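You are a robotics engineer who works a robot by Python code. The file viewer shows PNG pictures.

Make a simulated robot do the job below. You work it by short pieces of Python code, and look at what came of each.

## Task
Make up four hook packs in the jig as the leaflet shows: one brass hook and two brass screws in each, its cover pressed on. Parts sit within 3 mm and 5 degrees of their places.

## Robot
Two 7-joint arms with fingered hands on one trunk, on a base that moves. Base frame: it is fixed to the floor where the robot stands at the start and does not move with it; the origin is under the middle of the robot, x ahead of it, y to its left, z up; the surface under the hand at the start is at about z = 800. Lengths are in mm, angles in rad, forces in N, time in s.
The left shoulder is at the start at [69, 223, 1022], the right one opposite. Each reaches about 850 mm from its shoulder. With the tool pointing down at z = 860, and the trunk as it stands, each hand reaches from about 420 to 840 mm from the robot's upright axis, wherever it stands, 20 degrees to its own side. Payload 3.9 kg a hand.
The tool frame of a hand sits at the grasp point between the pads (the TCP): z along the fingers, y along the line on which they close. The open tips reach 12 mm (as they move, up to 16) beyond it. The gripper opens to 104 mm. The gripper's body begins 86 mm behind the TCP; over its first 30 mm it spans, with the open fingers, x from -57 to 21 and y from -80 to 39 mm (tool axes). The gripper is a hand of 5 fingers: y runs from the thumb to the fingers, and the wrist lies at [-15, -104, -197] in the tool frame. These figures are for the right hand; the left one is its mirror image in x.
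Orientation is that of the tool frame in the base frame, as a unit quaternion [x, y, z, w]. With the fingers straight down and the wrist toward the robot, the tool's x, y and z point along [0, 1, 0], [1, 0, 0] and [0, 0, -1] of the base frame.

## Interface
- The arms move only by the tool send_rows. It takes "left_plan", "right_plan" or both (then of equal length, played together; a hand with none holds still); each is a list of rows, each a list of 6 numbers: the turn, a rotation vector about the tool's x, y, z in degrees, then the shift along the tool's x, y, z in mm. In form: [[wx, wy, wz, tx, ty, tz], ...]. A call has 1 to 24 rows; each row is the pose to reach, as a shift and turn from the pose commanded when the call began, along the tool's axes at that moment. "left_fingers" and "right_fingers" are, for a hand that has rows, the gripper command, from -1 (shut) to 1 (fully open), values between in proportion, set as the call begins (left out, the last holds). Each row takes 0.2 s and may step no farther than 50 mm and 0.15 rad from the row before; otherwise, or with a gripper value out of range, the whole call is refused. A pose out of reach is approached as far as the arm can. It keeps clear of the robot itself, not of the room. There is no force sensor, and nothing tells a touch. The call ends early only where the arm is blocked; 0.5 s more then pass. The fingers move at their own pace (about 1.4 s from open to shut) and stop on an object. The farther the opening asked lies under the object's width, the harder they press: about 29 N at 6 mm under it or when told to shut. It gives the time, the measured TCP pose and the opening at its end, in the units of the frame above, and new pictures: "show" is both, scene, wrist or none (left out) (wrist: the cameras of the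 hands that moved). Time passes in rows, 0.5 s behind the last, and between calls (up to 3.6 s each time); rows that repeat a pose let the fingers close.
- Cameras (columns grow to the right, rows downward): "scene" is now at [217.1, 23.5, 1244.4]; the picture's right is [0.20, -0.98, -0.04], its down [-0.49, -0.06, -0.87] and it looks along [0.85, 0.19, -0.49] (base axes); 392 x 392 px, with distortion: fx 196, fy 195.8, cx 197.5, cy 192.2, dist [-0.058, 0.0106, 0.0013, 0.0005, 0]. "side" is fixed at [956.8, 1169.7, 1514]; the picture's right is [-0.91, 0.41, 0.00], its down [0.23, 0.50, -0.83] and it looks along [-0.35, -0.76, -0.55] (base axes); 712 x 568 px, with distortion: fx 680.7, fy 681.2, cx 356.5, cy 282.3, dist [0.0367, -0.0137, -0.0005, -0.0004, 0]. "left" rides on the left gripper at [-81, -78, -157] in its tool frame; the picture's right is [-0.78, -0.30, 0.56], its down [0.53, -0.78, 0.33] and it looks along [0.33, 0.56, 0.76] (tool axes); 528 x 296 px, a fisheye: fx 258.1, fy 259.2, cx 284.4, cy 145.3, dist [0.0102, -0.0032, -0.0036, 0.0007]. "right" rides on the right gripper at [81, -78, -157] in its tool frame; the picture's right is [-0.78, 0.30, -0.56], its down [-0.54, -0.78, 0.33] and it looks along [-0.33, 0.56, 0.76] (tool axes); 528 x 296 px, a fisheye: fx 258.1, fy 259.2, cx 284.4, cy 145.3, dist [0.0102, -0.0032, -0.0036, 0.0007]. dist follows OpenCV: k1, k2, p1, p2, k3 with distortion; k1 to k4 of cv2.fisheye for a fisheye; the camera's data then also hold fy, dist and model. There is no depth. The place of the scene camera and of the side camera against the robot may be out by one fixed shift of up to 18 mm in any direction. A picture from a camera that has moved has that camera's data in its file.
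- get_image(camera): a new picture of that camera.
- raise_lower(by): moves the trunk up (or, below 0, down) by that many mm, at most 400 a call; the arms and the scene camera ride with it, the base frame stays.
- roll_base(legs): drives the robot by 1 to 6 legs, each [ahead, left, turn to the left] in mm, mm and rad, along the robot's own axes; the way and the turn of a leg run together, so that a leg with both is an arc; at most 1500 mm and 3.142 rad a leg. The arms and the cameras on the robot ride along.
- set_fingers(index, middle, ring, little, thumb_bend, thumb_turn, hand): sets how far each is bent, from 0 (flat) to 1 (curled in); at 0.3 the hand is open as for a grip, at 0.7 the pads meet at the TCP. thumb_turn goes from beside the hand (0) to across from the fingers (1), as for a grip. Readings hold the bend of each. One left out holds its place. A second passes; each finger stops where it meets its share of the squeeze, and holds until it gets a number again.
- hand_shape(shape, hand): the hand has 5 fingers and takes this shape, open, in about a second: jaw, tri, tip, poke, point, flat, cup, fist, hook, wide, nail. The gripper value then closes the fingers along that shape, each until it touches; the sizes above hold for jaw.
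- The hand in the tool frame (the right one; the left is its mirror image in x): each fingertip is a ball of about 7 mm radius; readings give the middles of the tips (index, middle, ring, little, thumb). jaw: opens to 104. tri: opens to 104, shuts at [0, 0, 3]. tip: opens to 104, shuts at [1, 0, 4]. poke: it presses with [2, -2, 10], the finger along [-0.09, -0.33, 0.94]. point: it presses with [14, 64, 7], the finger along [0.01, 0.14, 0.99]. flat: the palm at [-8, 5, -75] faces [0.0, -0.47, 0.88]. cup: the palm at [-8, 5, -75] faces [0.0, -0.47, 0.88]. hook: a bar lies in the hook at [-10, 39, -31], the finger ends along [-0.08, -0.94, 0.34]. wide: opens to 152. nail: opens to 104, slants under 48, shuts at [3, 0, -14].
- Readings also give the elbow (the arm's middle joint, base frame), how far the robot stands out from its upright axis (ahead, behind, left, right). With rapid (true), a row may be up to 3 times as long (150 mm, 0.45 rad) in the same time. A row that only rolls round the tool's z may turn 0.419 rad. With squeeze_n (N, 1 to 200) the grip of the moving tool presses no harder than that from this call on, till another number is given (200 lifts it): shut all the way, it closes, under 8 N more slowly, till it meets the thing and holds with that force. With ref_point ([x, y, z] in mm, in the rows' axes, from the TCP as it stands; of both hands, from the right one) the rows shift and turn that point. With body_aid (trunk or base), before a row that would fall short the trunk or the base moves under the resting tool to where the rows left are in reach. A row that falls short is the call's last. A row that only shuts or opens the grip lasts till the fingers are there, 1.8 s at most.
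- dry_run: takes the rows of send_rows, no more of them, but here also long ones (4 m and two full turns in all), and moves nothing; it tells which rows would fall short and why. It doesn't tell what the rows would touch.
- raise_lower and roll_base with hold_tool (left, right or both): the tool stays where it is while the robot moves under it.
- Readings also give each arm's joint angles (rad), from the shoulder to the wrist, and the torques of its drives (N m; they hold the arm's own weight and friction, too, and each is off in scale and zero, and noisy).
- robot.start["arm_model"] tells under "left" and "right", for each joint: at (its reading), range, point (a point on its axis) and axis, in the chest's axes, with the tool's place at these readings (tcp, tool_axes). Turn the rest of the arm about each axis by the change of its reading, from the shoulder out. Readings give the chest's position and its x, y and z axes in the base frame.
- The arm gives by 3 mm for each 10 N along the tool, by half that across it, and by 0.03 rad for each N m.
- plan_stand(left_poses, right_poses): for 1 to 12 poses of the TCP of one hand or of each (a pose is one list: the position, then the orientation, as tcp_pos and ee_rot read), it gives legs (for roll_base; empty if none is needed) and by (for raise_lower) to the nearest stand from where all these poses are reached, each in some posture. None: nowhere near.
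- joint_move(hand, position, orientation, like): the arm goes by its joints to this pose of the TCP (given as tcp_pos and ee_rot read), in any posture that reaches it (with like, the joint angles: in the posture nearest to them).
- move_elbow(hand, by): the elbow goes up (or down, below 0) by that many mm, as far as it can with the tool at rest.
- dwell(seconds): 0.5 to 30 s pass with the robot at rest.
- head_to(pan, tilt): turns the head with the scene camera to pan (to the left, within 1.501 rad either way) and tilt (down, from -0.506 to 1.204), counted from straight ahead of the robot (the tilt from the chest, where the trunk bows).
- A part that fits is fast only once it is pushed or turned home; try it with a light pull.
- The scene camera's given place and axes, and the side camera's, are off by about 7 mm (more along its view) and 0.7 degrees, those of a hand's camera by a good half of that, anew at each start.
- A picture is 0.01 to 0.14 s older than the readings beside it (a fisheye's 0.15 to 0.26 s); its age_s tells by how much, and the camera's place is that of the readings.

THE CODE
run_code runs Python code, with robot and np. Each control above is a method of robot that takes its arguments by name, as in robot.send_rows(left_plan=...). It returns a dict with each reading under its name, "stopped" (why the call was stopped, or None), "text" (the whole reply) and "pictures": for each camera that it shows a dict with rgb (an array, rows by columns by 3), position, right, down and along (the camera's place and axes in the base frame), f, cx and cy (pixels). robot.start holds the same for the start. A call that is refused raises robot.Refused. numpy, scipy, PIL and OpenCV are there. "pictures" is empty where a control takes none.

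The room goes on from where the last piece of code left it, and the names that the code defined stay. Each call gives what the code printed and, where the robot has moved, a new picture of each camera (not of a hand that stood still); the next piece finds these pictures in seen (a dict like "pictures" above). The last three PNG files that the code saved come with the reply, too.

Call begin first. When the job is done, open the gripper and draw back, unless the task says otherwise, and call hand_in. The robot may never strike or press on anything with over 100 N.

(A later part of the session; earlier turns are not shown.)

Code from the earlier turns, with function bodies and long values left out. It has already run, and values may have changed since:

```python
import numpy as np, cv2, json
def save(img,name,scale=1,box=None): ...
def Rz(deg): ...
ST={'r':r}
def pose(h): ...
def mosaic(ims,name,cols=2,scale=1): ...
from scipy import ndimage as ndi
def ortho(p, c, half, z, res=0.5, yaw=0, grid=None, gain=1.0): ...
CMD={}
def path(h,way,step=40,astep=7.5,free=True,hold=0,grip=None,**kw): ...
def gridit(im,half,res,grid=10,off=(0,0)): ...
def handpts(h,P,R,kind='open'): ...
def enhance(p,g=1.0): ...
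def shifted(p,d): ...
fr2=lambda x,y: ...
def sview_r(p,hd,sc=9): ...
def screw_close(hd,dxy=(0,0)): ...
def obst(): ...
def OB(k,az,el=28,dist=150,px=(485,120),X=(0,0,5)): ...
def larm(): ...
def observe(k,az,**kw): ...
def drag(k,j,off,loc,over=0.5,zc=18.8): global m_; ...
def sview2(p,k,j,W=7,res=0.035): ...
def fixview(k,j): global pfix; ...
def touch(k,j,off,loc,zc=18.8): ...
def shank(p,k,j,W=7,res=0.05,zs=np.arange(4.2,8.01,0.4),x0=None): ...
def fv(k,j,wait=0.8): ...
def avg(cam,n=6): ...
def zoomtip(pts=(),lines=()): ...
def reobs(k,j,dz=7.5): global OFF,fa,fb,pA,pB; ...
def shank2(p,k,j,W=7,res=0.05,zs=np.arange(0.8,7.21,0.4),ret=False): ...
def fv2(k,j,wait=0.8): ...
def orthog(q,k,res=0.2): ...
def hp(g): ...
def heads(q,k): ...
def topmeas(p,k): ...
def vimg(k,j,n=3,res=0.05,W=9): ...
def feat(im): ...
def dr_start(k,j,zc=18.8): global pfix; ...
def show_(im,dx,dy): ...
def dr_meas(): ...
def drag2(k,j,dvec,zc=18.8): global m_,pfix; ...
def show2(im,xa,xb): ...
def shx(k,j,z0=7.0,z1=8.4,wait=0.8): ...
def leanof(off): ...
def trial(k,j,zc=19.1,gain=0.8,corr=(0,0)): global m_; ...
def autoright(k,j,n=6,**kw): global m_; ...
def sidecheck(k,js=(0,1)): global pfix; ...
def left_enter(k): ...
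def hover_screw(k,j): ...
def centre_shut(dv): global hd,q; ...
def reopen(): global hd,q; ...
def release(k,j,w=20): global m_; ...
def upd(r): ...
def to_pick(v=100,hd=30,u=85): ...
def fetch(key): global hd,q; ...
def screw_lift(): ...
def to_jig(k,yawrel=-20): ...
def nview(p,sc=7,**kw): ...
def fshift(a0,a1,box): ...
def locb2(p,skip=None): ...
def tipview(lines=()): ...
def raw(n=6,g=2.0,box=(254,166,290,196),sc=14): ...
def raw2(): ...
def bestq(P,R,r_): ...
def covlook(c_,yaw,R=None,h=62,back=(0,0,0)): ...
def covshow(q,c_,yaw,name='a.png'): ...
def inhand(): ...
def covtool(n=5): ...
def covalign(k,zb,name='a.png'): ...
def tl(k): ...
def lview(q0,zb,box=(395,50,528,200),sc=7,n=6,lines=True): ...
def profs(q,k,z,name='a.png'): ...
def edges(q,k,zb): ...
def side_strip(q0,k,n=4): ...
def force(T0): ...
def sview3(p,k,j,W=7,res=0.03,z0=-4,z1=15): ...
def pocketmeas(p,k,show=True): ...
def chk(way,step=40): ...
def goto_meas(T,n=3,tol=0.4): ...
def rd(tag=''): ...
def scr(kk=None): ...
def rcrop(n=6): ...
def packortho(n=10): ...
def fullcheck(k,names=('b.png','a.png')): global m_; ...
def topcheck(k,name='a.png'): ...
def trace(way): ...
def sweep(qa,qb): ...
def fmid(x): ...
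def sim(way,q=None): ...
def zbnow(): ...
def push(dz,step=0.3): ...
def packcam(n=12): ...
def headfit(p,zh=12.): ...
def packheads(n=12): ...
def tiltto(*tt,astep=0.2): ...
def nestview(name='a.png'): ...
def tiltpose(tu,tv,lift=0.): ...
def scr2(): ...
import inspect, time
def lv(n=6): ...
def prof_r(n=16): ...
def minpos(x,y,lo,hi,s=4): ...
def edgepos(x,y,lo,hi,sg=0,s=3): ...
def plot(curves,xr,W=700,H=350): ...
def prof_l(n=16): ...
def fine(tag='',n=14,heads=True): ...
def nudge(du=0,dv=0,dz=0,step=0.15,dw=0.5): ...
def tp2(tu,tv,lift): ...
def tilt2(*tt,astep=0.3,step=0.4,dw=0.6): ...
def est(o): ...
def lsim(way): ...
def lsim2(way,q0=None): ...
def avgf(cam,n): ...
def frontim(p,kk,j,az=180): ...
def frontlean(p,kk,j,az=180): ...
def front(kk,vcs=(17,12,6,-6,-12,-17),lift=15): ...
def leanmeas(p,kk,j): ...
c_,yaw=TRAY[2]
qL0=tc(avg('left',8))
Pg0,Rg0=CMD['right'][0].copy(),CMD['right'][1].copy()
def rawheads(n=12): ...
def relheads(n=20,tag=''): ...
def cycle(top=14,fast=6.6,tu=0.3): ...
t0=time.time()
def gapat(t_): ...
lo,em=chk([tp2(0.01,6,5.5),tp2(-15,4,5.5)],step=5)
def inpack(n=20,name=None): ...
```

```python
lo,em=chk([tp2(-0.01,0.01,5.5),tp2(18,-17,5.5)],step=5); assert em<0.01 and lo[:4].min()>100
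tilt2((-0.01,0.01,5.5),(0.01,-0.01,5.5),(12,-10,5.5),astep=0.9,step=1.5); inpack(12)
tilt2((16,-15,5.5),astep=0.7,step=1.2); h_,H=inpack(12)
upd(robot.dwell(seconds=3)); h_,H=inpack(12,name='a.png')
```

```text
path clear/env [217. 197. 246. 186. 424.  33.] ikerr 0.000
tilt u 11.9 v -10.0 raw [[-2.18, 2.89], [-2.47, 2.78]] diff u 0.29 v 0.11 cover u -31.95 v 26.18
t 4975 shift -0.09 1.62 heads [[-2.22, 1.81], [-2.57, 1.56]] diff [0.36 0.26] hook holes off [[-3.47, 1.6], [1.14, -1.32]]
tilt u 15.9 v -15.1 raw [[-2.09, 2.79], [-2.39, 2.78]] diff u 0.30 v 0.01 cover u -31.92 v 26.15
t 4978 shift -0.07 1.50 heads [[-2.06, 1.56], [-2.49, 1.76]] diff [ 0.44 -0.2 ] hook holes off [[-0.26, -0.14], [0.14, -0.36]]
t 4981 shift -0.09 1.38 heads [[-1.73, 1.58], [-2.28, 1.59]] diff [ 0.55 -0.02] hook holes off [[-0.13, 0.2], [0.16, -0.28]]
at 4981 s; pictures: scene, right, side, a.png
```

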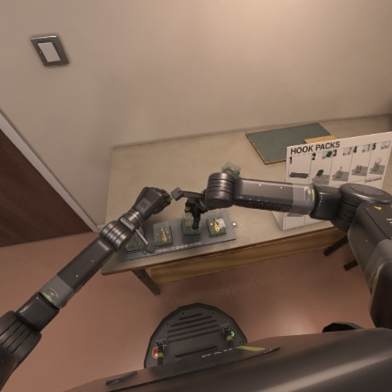

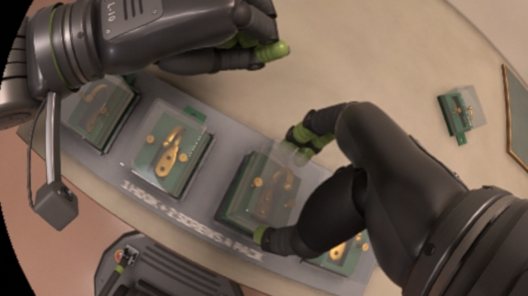

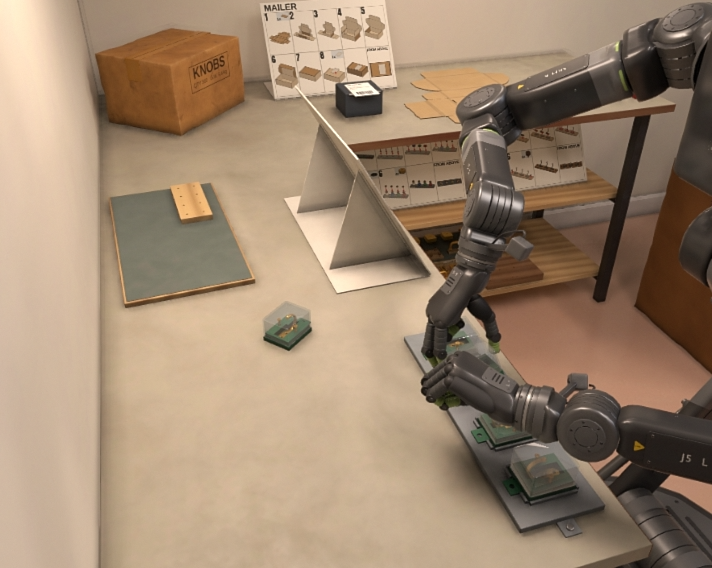

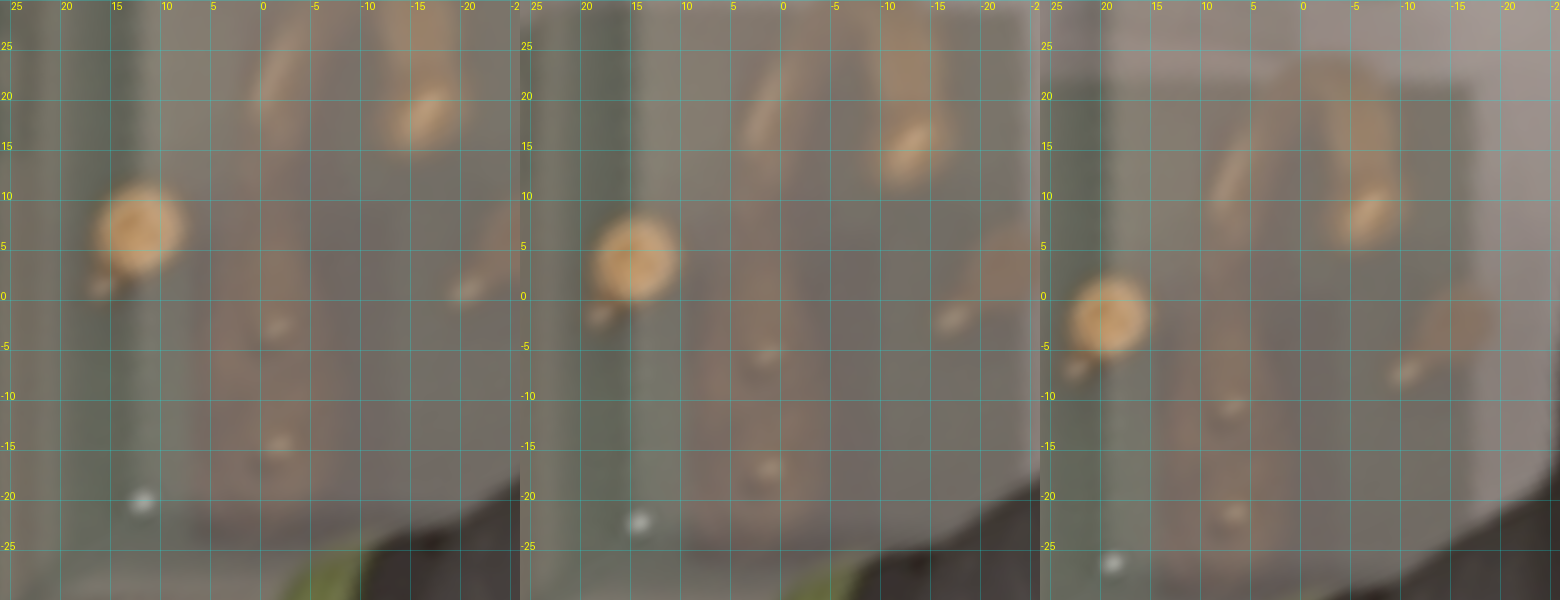

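```python
for t_ in [(18,-8,5.5),(19,-1,5.5),(22,-1,5.5)]:
    print(t_,'gap',round(gapat(t_)),end=' '); lo,em=chk([tp2(*t_)],step=5); assert em<0.01 and lo[5]>12 and gapat(t_)>15
    tilt2(t_,astep=0.7,step=1.2); h_,H=inpack(12)
    if h_[:,0].min()>-0.8: break
h_,H=inpack(12,name='a.png'); save(lv(),'b.png')
```

```text
(18, -8, 5.5) gap 41 path clear/env [226. 202. 269. 209. 423.  31.] ikerr 0.000
tilt u 18.0 v -8.3 raw [[0.93, 2.57], [0.17, 2.6]] diff u 0.76 v -0.03 cover u -31.91 v 26.19
t 4984 shift -0.07 1.51 heads [[0.99, 0.99], [0.12, 1.34]] diff [ 0.87 -0.35] hook holes off [[-0.28, -0.29], [0.22, -0.28]]
t 4984 shift -0.07 1.51 heads [[0.91, 1.12], [0.22, 1.25]] diff [ 0.69 -0.12] hook holes off [[-0.17, -0.17], [0.27, -0.26]]
at 4984 s; pictures: scene, right, side, a.png, b.png
```

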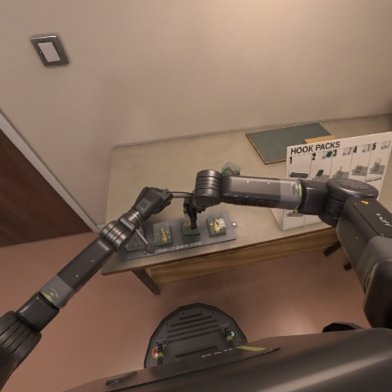

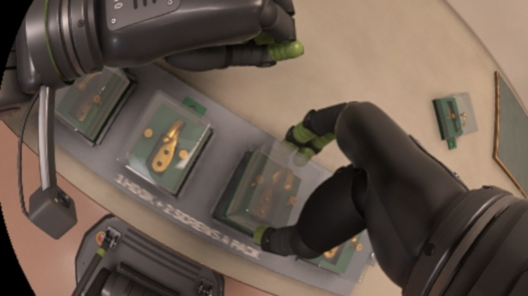

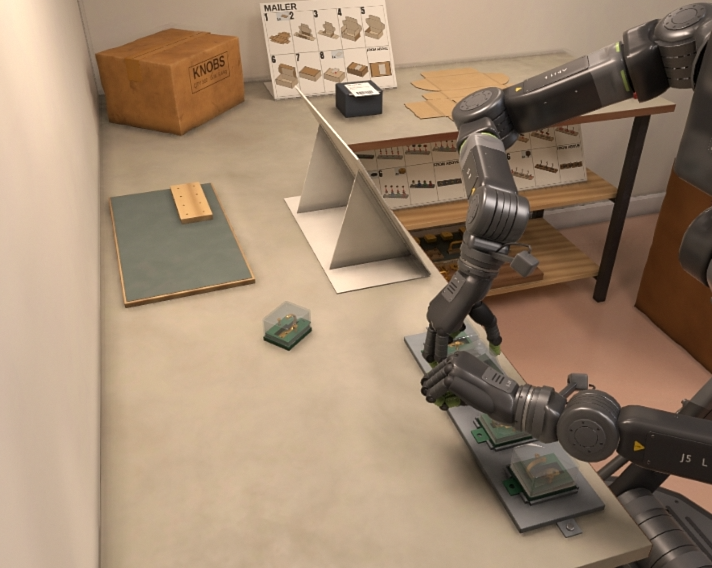

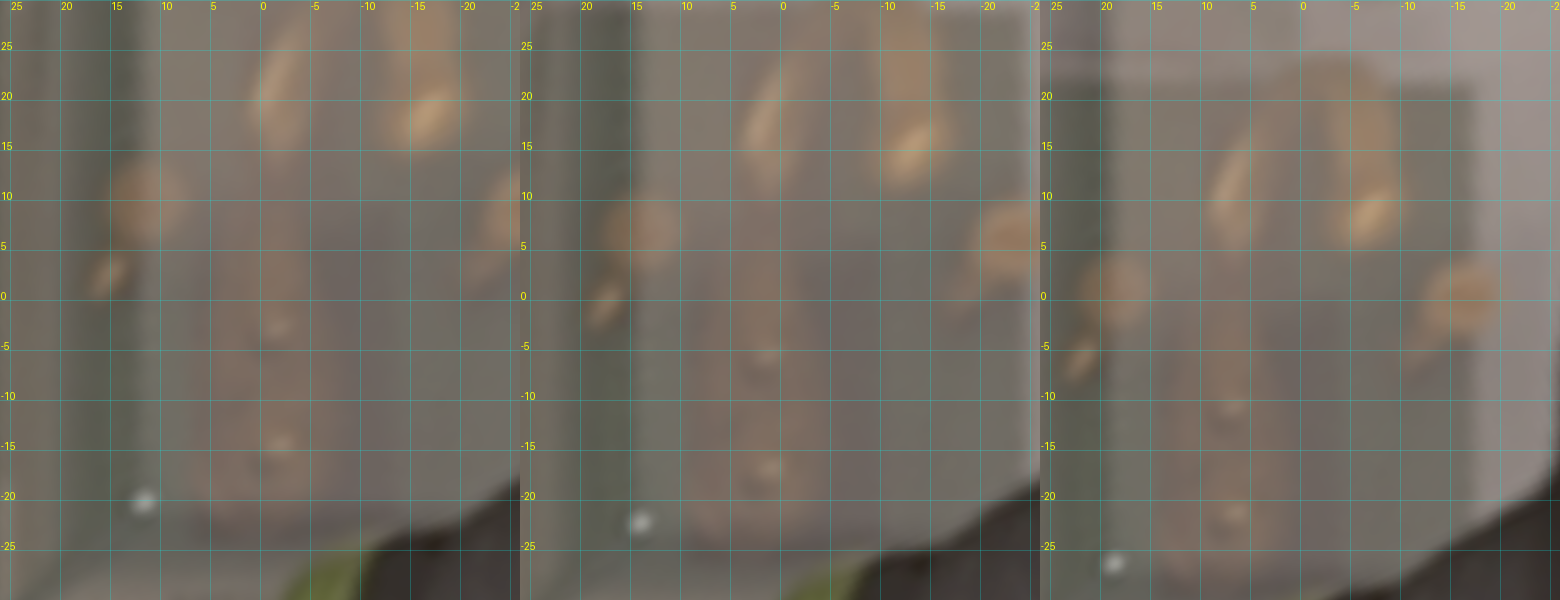

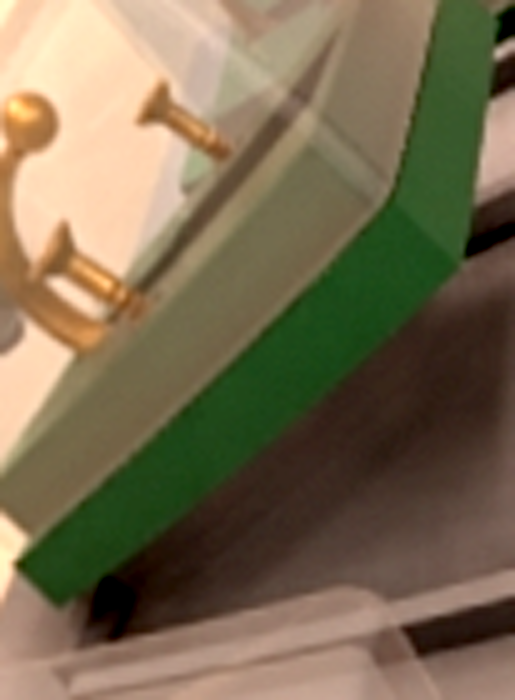

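```python
for t_ in [(7,-12,5.5),(5,-15,5.5),(4,-17.5,5.5),(2,-19.5,5.5)]:
    print(t_,end=' '); lo,em=chk([tp2(*t_)],step=5); assert em<0.01 and lo[5]>12 and lo[:4].min()>100
    h_=tilt2(t_,astep=0.7,step=1.2)
    if h_[:,1].max()<1.2: break
h_,H=inpack(12,name='a.png'); save(lv(),'b.png')
```

```text
(7, -12, 5.5) path clear/env [233. 208. 277. 221. 430.  35.] ikerr 0.000
tilt u 7.2 v -11.8 raw [[1.36, 2.3], [0.27, 2.43]] diff u 1.08 v -0.12 cover u -31.71 v 26.35
(5, -15, 5.5) path clear/env [249. 218. 270. 214. 440.  41.] ikerr 0.000
tilt u 5.0 v -14.9 raw [[1.04, -0.56], [0.26, 0.04]] diff u 0.78 v -0.60 cover u -32.01 v 25.77
t 4991 shift -0.15 1.06 heads [[1.15, -1.55], [0.41, -0.99]] diff [ 0.75 -0.56] hook holes off [[0.14, 0.22], [0.61, -0.13]]
at 4991 s; pictures: scene, right, side, a.png, b.png
```

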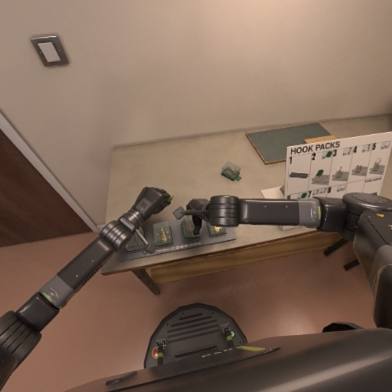

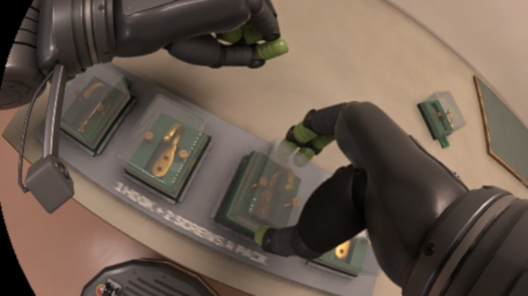

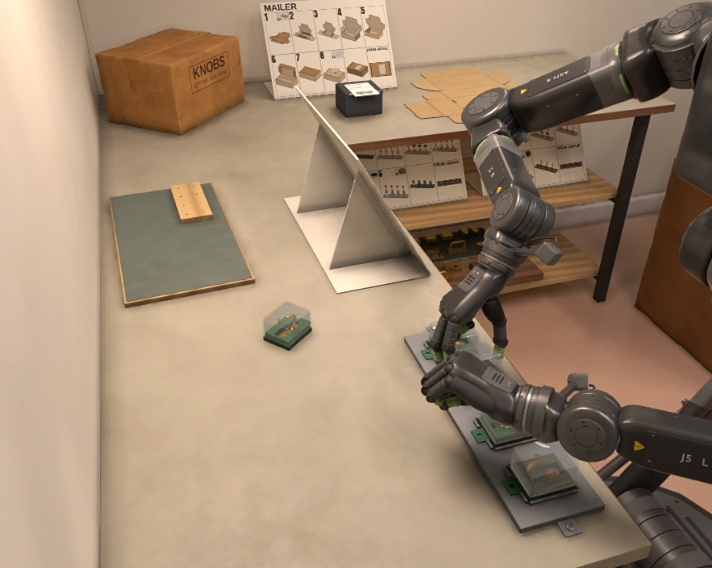

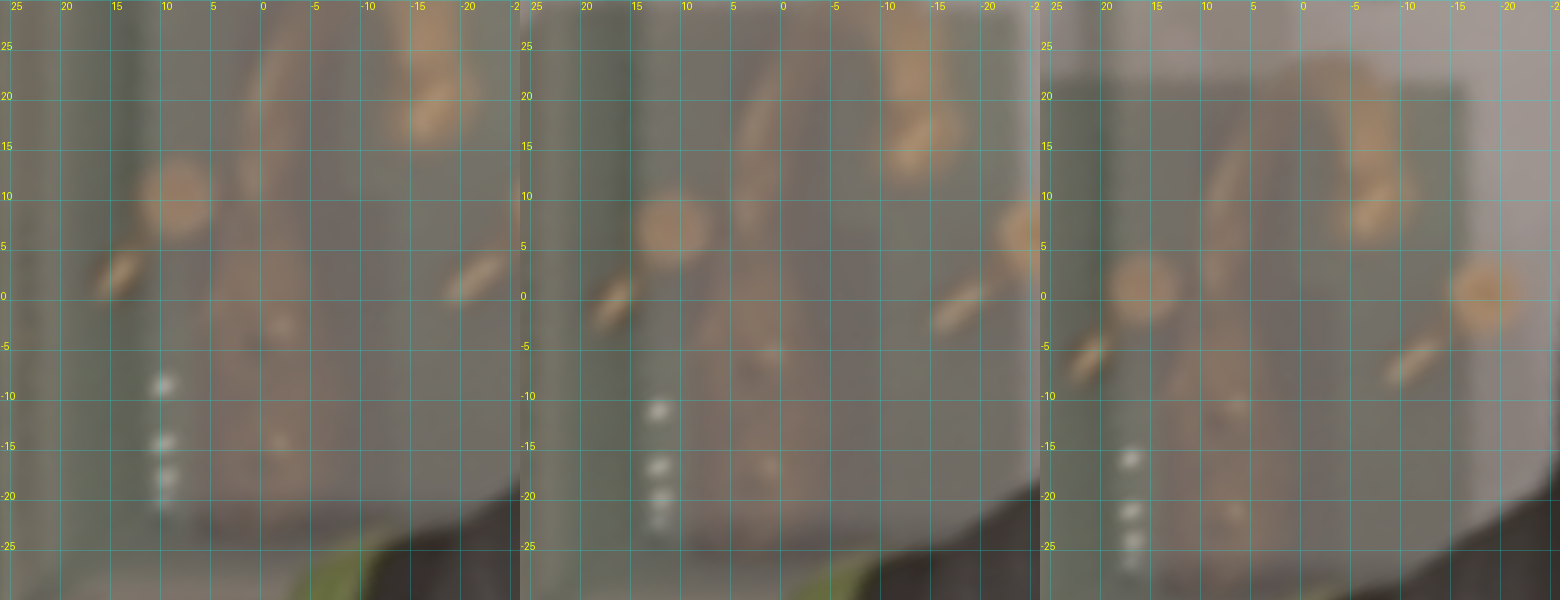

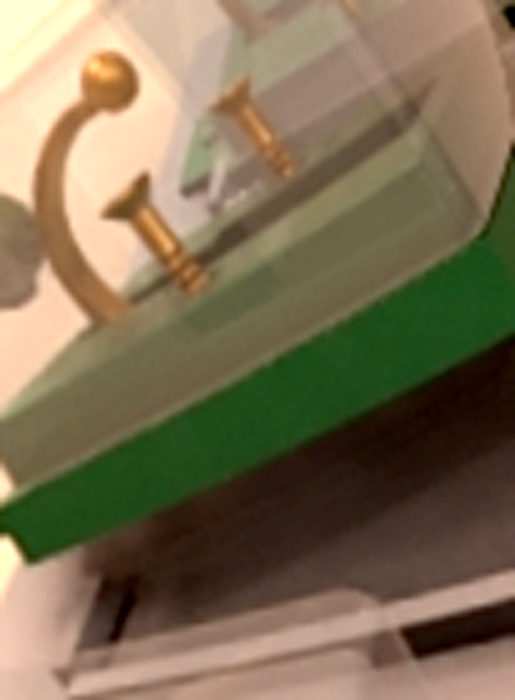

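```python
tilt2((2,-3,5.5),astep=0.7,step=1.2); inpack(20)
tilt2((0.8,-1.2,5.5),astep=0.2,step=0.6); inpack(24,name='a.png'); o=fine('air')
mosaic(scr(2),'b.png',2)
```

```text
tilt u 2.1 v -3.2 raw [[1.06, 0.07], [0.19, 0.18]] diff u 0.87 v -0.11 cover u -31.81 v 26.03
t 4995 shift 0.04 1.23 heads [[1.04, -1.25], [0.12, -0.99]] diff [ 0.91 -0.27] hook holes off [[0.48, -0.05], [0.31, -0.19]]
tilt u 0.7 v -1.3 raw [[0.94, 0.32], [-0.13, 0.78]] diff u 1.07 v -0.46 cover u -32.12 v 26.54
t 4998 shift -0.28 1.63 heads [[1.19, -1.35], [0.11, -0.96]] diff [ 1.07 -0.38] hook holes off [[0.66, -0.32], [0.96, 0.19]]
air cmd(0.47 -0.71 6.52) gv 3.67 gu 7.44 yaw -0.89 | cover v 26.30 u -32.12 | rim far -2.45 near -1.89 ref -0.35 | heads [[1.02, 0.34], [-0.24, 0.75]]
at 4998 s; pictures: scene, right, side, a.png, b.png
```

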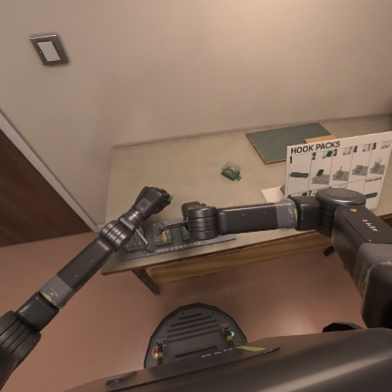

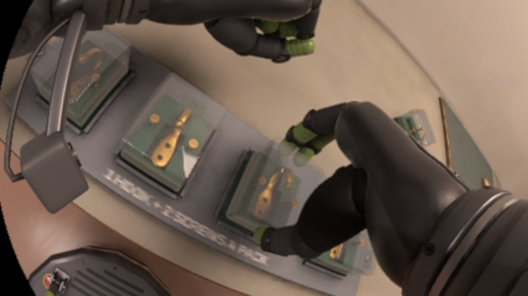

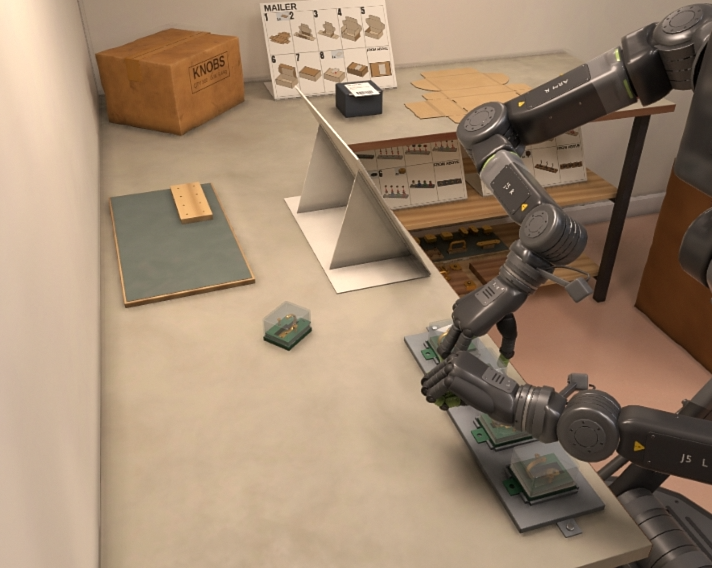

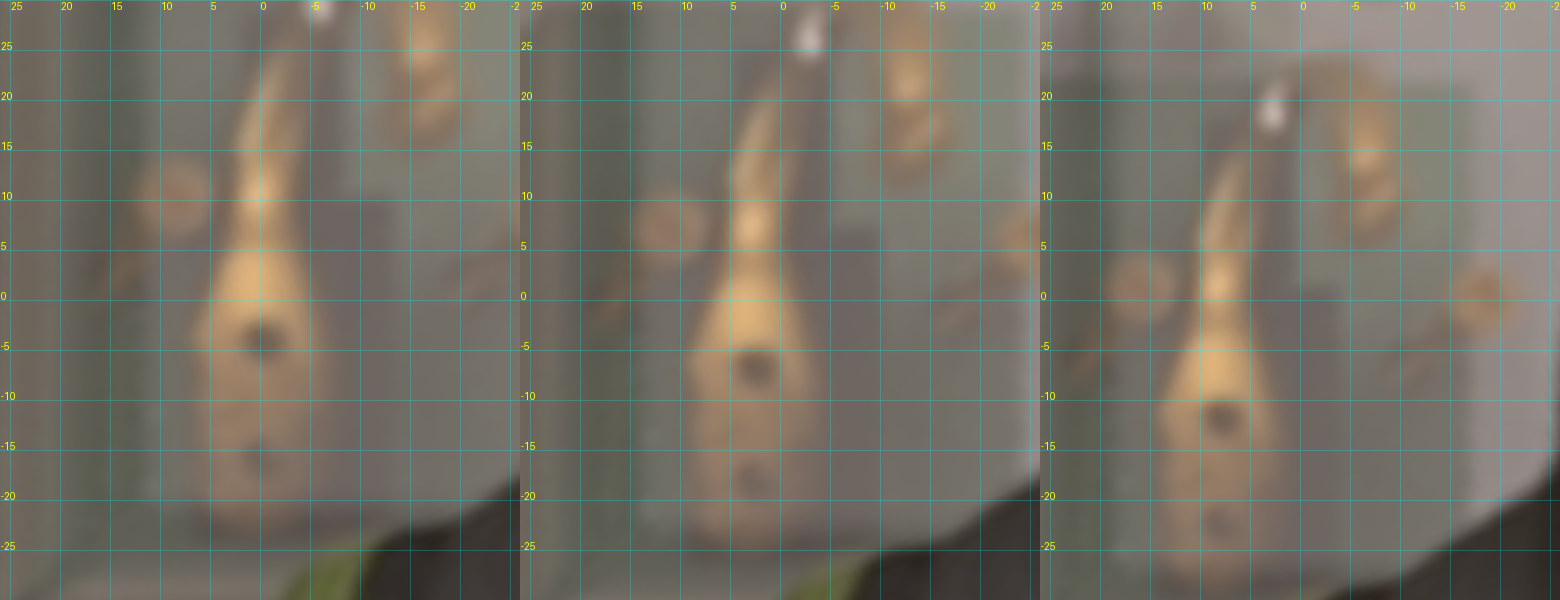

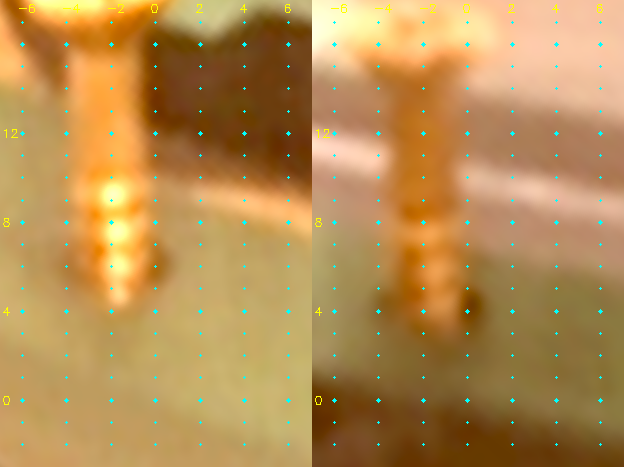

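```python
print([round(gapat(t_)) for t_ in [(-5,5,5.5),(-11,11,5.5)]]); lo,em=chk([tp2(-11,11,5.5)],step=5); assert em<0.01 and lo[5]>15 and gapat((-11,11,5.5))>15
tilt2((0.01,-0.01,5.5),(-0.01,0.01,5.5),(-7,7,5.5),astep=0.35,step=1.0); inpack(16)
tilt2((-11,11,5.5),astep=0.7,step=1.2)
for i in range(3):
    inpack(20); upd(robot.dwell(seconds=10))
h_,H=inpack(20,name='a.png')
```

```text
[44, 40]
path clear/env [205. 205. 312. 258. 452.  36.] ikerr 0.000
tilt u -6.8 v 6.9 raw [[-1.0, 2.41], [-2.26, 2.69]] diff u 1.26 v -0.27 cover u -32.17 v 26.56
t 5006 shift -0.32 1.53 heads [[-0.66, 0.84], [-1.99, 1.37]] diff [ 1.32 -0.53] hook holes off [[0.63, -0.3], [1.01, -0.11]]
tilt u -10.8 v 10.9 raw [[-1.01, 2.36], [-2.28, 2.75]] diff u 1.27 v -0.40 cover u -32.19 v 26.56
t 5009 shift -0.33 1.58 heads [[-0.69, 0.79], [-1.95, 1.4]] diff [ 1.26 -0.61] hook holes off [[0.66, -0.38], [0.94, -0.27]]
t 5019 shift -0.06 0.66 heads [[-0.66, 1.56], [-1.88, 1.72]] diff [ 1.22 -0.16] hook holes off [[0.56, -0.03], [0.91, 0.04]]
t 5029 shift -0.21 0.80 heads [[-0.68, 1.39], [-1.75, 1.59]] diff [ 1.07 -0.19] hook holes off [[0.42, -0.07], [0.74, 0.11]]
t 5039 shift -0.20 0.86 heads [[-0.69, 1.33], [-1.76, 1.54]] diff [ 1.07 -0.21] hook holes off [[0.35, -0.1], [0.6, 0.14]]
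at 5039 s; pictures: scene, right, side, a.png
```

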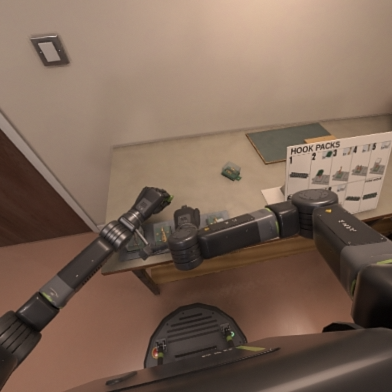

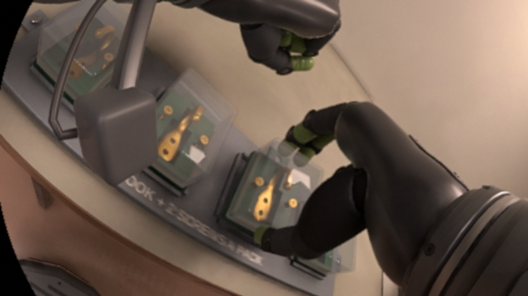

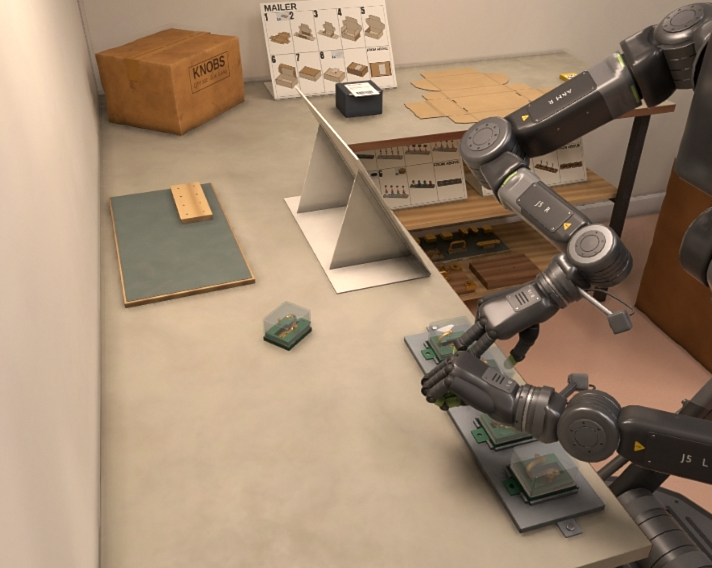

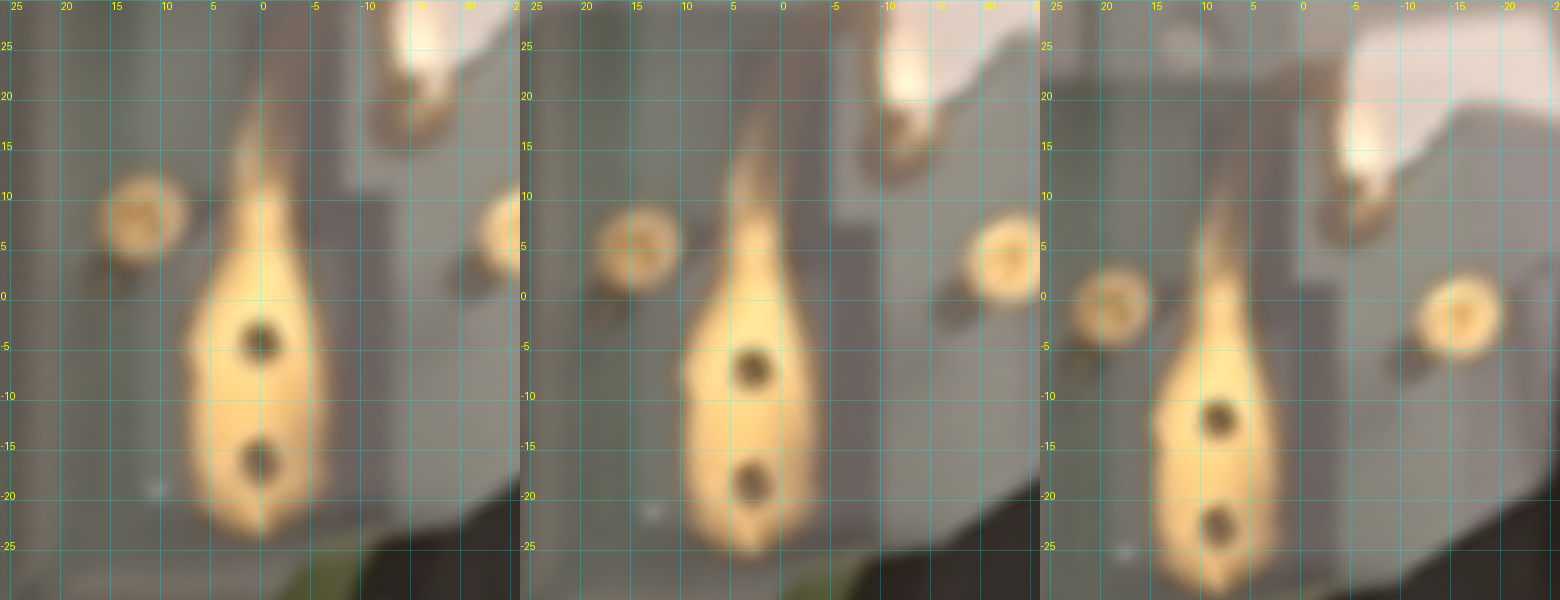

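```python
tilt2((-15,2.5,5.5),astep=0.7,step=1.2)
for i in range(14):
    h_,H=inpack(20)
    if h_[0,0]-h_[1,0]<0.62: break
    upd(robot.dwell(seconds=15))
tilt2((-6,2.5,5.5),astep=0.7,step=1.2); h_,H=inpack(20,name='a.png')
```

```text
tilt u -15.0 v 2.2 raw [[-0.91, 2.24], [-1.95, 2.4]] diff u 1.04 v -0.16 cover u -32.09 v 25.90
t 5043 shift -0.23 0.79 heads [[-0.68, 1.45], [-1.72, 1.66]] diff [ 1.04 -0.21] hook holes off [[0.36, 0.1], [0.53, 0.25]]
t 5058 shift -0.23 0.86 heads [[-0.67, 1.35], [-1.83, 1.61]] diff [ 1.17 -0.26] hook holes off [[0.07, 0.06], [0.31, 0.24]]
t 5073 shift -0.24 0.82 heads [[-0.7, 1.44], [-1.82, 1.7]] diff [ 1.13 -0.26] hook holes off [[-0.31, 0.16], [0.06, 0.34]]
t 5088 shift -0.24 0.84 heads [[-0.93, 1.6], [-1.91, 1.76]] diff [ 0.99 -0.16] hook holes off [[-0.59, 0.35], [-0.24, 0.4]]
t 5103 shift 0.02 1.84 heads [[-1.03, 0.93], [-2.36, 1.71]] diff [ 1.33 -0.78] hook holes off [[-0.87, 0.33], [-0.62, 0.43]]
t 5118 shift -0.03 2.05 heads [[-1.28, 0.81], [-2.63, 1.59]] diff [ 1.35 -0.78] hook holes off [[-1.32, 0.31], [-0.94, 0.54]]
t 5133 shift -0.09 1.78 heads [[-1.24, 1.4], [-2.72, 1.86]] diff [ 1.48 -0.46] hook holes off [[-1.56, 0.35], [-1.4, 0.62]]
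t 5148 shift -0.58 1.46 heads [[-1.48, 1.45], [-2.38, 1.94]] diff [ 0.9  -0.49] hook holes off [[-1.69, 0.23], [-1.28, 0.34]]
t 5163 shift -0.37 1.65 heads [[-1.55, 1.57], [-2.64, 1.96]] diff [ 1.09 -0.39] hook holes off [[-2.19, 0.34], [-1.81, 0.53]]
t 5178 shift -0.43 1.50 heads [[-1.85, 1.25], [-2.63, 1.9]] diff [ 0.79 -0.65] hook holes off [[-2.18, 0.48], [-1.95, 0.59]]
t 5193 shift -0.42 1.43 heads [[-1.93, 1.42], [-2.61, 1.94]] diff [ 0.68 -0.52] hook holes off [[-2.52, 0.56], [-2.29, 0.63]]
t 5208 shift -0.49 1.02 heads [[-2.02, 1.62], [-2.45, 1.87]] diff [ 0.43 -0.25] hook holes off [[-2.88, 0.5], [-2.52, 0.66]]
tilt u -6.0 v 2.5 raw [[-2.34, 2.92], [-2.75, 2.85]] diff u 0.41 v 0.07 cover u -32.29 v 26.62
t 5211 shift -0.43 1.62 heads [[-2.03, 1.86], [-2.61, 1.72]] diff [0.57 0.14] hook holes off [[-2.95, 0.42], [-2.79, 0.91]]
at 5211 s; pictures: scene, right, side, a.png
```

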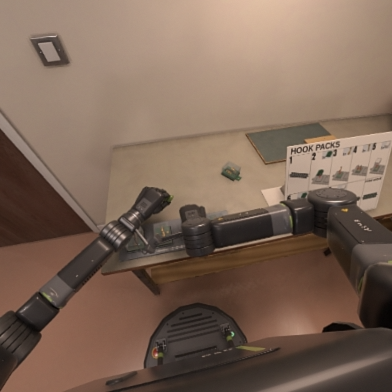

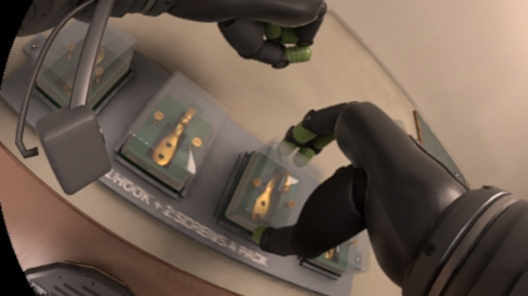

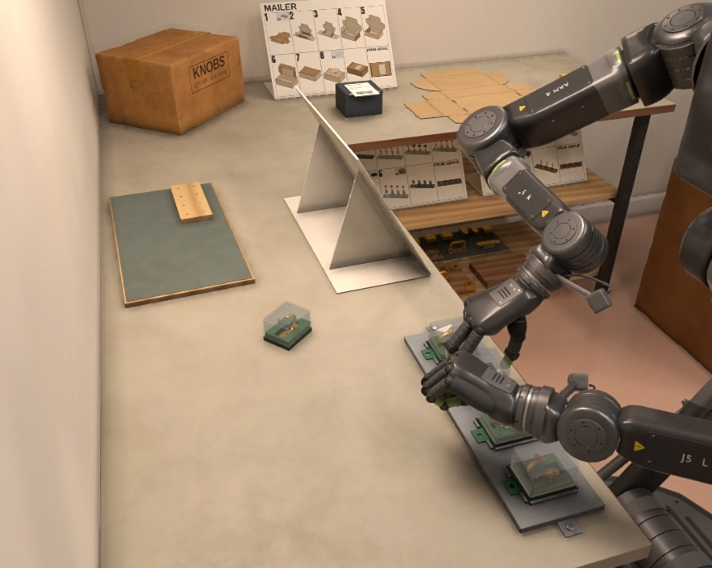

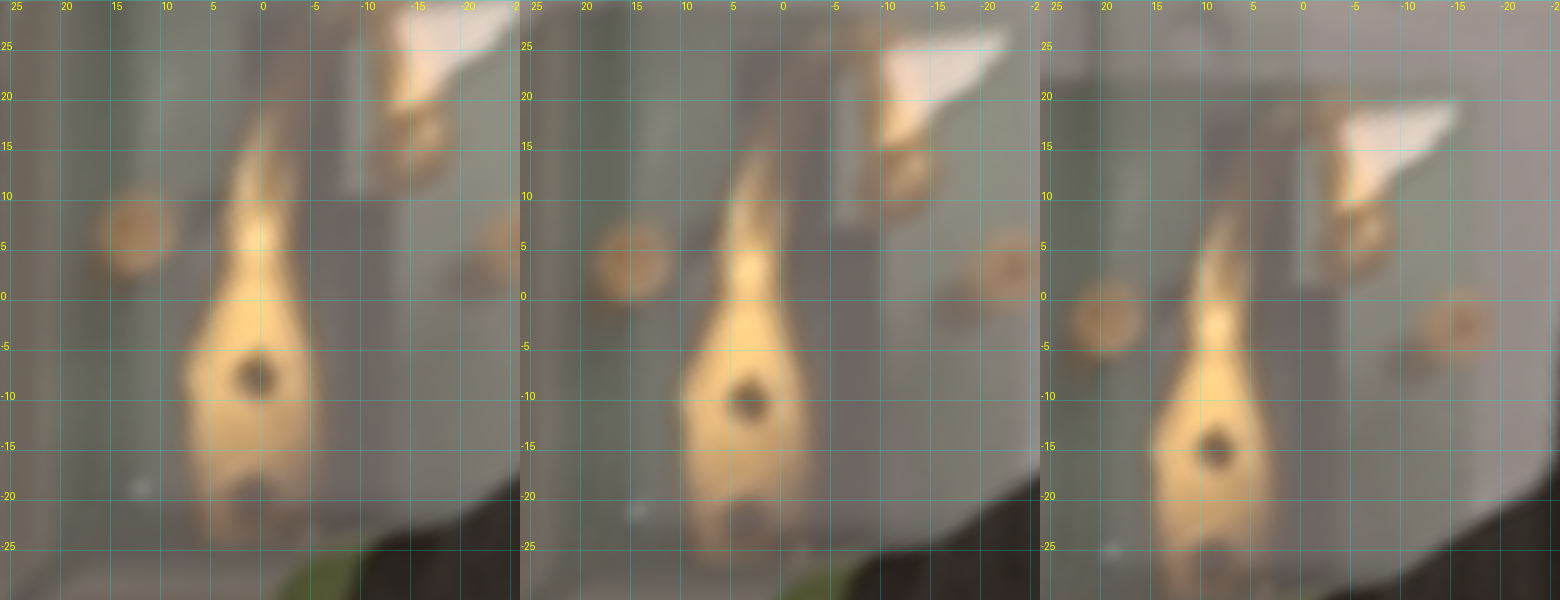

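```python
tilt2((-0.01,0.01,5.5),(0.01,-0.01,5.5),(4,-1,5.5),astep=0.7,step=1.2)
for tu in (6,7.5,9,10.5,12,13.5,15,16.5,18):
    path('right',[tp2(tu,-1.5,5.5)],step=1,astep=0.25,free=False); upd(robot.dwell(seconds=4)); print(tu,end=' '); h_,H=inpack(14)
    if h_[:,0].min()>-0.9: break
```

```text
tilt u 4.0 v -1.1 raw [[-2.31, 2.75], [-2.64, 2.66]] diff u 0.32 v 0.09 cover u -32.03 v 26.03
6 t 5222 shift -0.42 1.05 heads [[-2.23, 2.02], [-2.53, 2.06]] diff [ 0.3  -0.04] hook holes off [[-3.4, 0.13], [0.98, -2.57]]
7.5 t 5227 shift -0.08 0.99 heads [[-2.18, 2.16], [-2.48, 2.3]] diff [ 0.3  -0.14] hook holes off [[-3.42, 0.95], [-3.35, 0.22]]
9 t 5233 shift -0.06 0.69 heads [[-1.72, 2.15], [-2.38, 2.07]] diff [0.66 0.07] hook holes off [[-3.39, 0.79], [-3.28, 0.19]]
10.5 t 5238 shift -0.31 0.65 heads [[-1.53, 1.94], [-2.16, 1.84]] diff [0.63 0.1 ] hook holes off [[-3.34, 0.76], [-2.97, 0.15]]
12 t 5244 shift -0.02 0.96 heads [[-1.27, 1.95], [-2.42, 2.02]] diff [ 1.15 -0.07] hook holes off [[-3.41, 0.67], [-3.07, 0.38]]
13.5 t 5249 shift 0.02 1.32 heads [[0.15, 1.75], [-2.34, 1.87]] diff [ 2.49 -0.12] hook holes off [[-3.42, 0.36], [-3.03, 0.47]]
15 t 5255 shift -0.16 0.43 heads [[-0.1, 2.34], [0.26, 2.14]] diff [-0.36  0.2 ] hook holes off [[-3.07, 0.47], [-2.37, 0.56]]
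at 5255 s; pictures: scene, right, side
```

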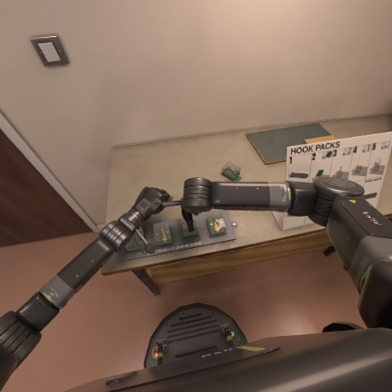

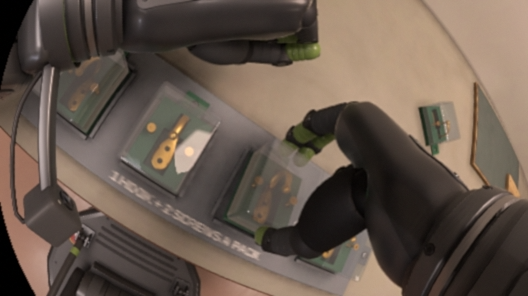

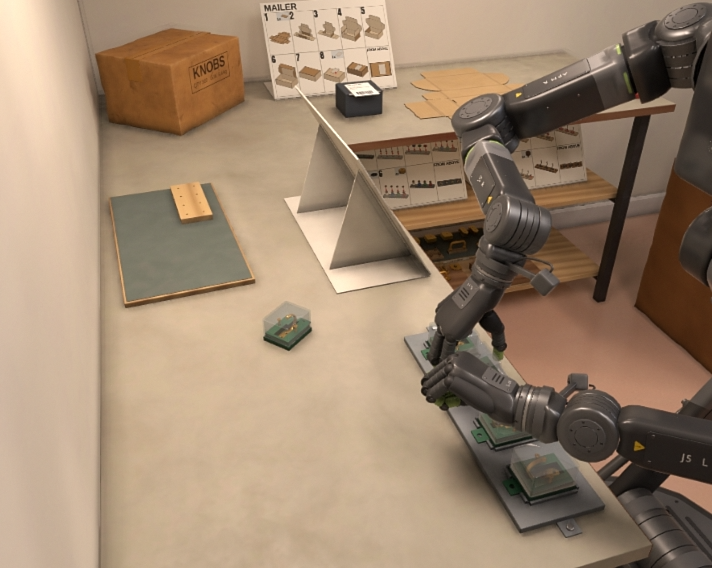

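```python
tilt2((15,-4,5.5),astep=0.3,step=1.0)
for i in range(3):
    upd(robot.dwell(seconds=10)); h_,H=inpack(14)
    if H[:,0].mean()>-1.7 or h_[:,0].max()>0.55: break
tilt2((8,-5,5.5),astep=0.6,step=1.0)
for tv in (6.5,8,9.5,11,12.5,14,15.5,17):
    path('right',[tp2(7,-tv,5.5)],step=1,astep=0.25,free=False); upd(robot.dwell(seconds=4)); print(tv,end=' '); h_,H=inpack(14)
    if h_[:,1].max()<0.1: break
h_,H=inpack(14,name='a.png')
```

```text
tilt u 15.0 v -4.1 raw [[0.48, 2.87], [0.05, 2.88]] diff u 0.43 v -0.01 cover u -31.55 v 26.56
t 5267 shift 0.10 1.55 heads [[0.13, 1.71], [0.07, 1.67]] diff [0.06 0.04] hook holes off [[-3.27, 0.3], [-2.57, 0.24]]
t 5277 shift -0.01 1.81 heads [[0.09, 1.67], [0.28, 1.77]] diff [-0.18 -0.11] hook holes off [[-3.01, 0.57], [-2.08, 0.83]]
t 5287 shift 0.05 1.74 heads [[0.22, 1.27], [0.22, 1.45]] diff [ 0.   -0.18] hook holes off [[-2.73, 0.53], [-1.96, 0.63]]
tilt u 8.2 v -5.2 raw [[0.58, 2.65], [0.61, 2.73]] diff u -0.03 v -0.09 cover u -31.54 v 26.09
6.5 t 5296 shift -0.03 1.79 heads [[0.23, 1.37], [0.17, 1.56]] diff [ 0.05 -0.19] hook holes off [[-2.48, 0.84], [1.9, -3.4]]
8 t 5302 shift -0.02 1.96 heads [[0.29, 1.16], [0.25, 1.36]] diff [ 0.04 -0.2 ] hook holes off [[-2.36, 0.68], [-1.51, 0.31]]
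9.5 t 5307 shift -0.25 1.30 heads [[0.25, 1.62], [0.24, 1.53]] diff [0.01 0.09] hook holes off [[-2.01, 0.17], [-2.13, 0.03]]
11 t 5313 shift -0.32 1.17 heads [[0.09, 1.91], [0.52, 1.7]] diff [-0.43  0.21] hook holes off [[-1.61, 0.35], [1.91, -3.47]]
12.5 t 5318 shift -0.18 0.74 heads [[0.19, 2.09], [0.8, 1.47]] diff [-0.61  0.62] hook holes off [[-2.22, -0.24], [-1.1, 0.09]]
14 t 5324 shift -0.20 0.65 heads [[0.18, 1.99], [0.95, 1.23]] diff [-0.77  0.76] hook holes off [[-2.19, -0.42], [-1.01, 0.24]]
15.5 t 5329 shift -0.09 1.64 heads [[0.42, -1.82], [0.38, -1.2]] diff [ 0.04 -0.62] hook holes off [[-2.38, -0.25], [-2.31, -0.2]]
t 5329 shift -0.07 1.53 heads [[0.38, -1.72], [0.48, -1.08]] diff [-0.1  -0.65] hook holes off [[-2.33, -0.16], [-2.3, -0.1]]
at 5329 s; pictures: scene, right, side, a.png
```

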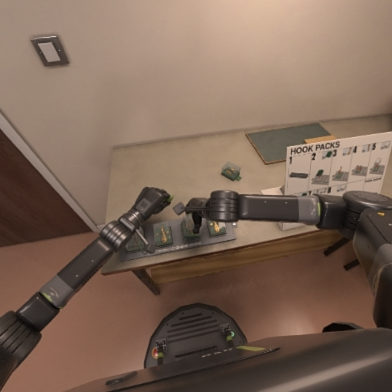

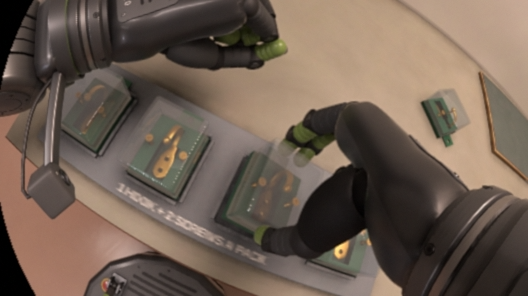

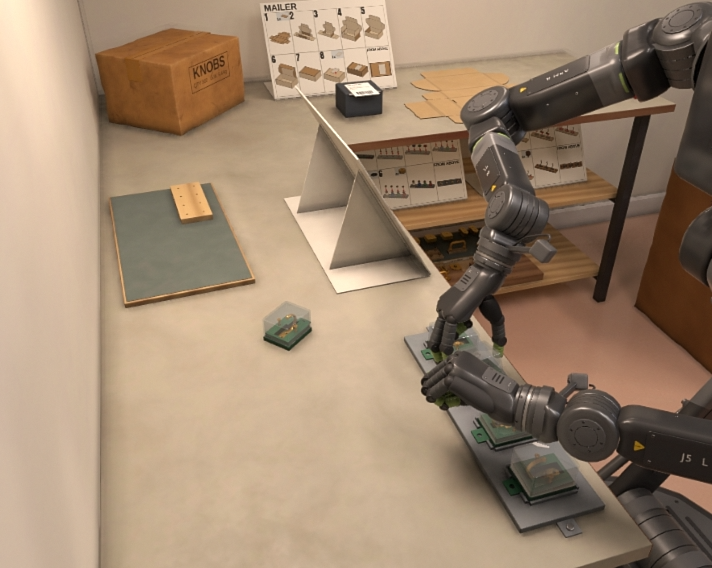

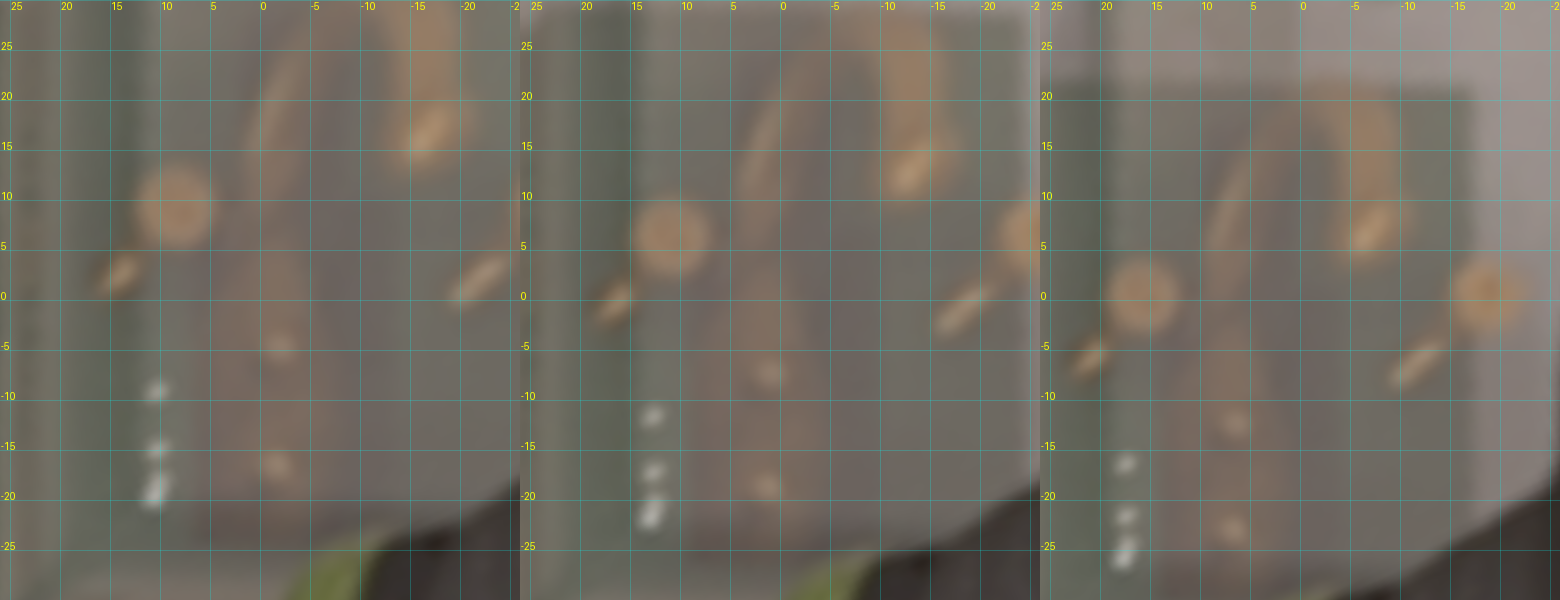

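```python
tilt2((2,-3,5.5),astep=0.7,step=1.2); inpack(20)
tilt2((0.8,-1.2,5.5),astep=0.2,step=0.6); inpack(24,name='a.png'); o=fine('air')
def shank_l(n=12):
    q=dict(qL0); q['rgb']=avgf('left',n)['rgb']; return q
mosaic(scr2_:=[sview3(dict(qL0,rgb=avg('left',10)['rgb']),2,j_,res=0.045,z0=1,z1=23) for j_ in (0,1)],'b.png',2); save(side_strip(qL0,2),'c.png')
print(Rz(yaw).T@(pose('right')[0]-Pg0))
```

```text
tilt u 2.2 v -3.2 raw [[0.52, 0.06], [0.25, 0.67]] diff u 0.27 v -0.61 cover u -31.84 v 26.44
t 5334 shift 0.01 1.81 heads [[0.54, -1.7], [0.23, -1.09]] diff [ 0.3  -0.61] hook holes off [[-1.37, -0.69], [-1.2, -0.25]]
tilt u 1.0 v -1.3 raw [[-0.01, 0.27], [0.32, 0.45]] diff u -0.33 v -0.18 cover u -32.30 v 26.36
t 5337 shift -0.44 1.41 heads [[0.37, -1.13], [0.73, -0.93]] diff [-0.36 -0.2 ] hook holes off [[-1.04, -0.65], [-0.84, -0.39]]
air cmd(0.47 -0.71 6.52) gv 3.59 gu 57.35 yaw -0.99 | cover v 26.20 u -32.30 | rim far -2.09 near -1.21 ref -0.36 | heads [[0.0, 0.28], [0.32, 0.46]]
[1.26 0.36 7.47]
at 5337 s; pictures: scene, right, side, a.png, b.png, c.png
```

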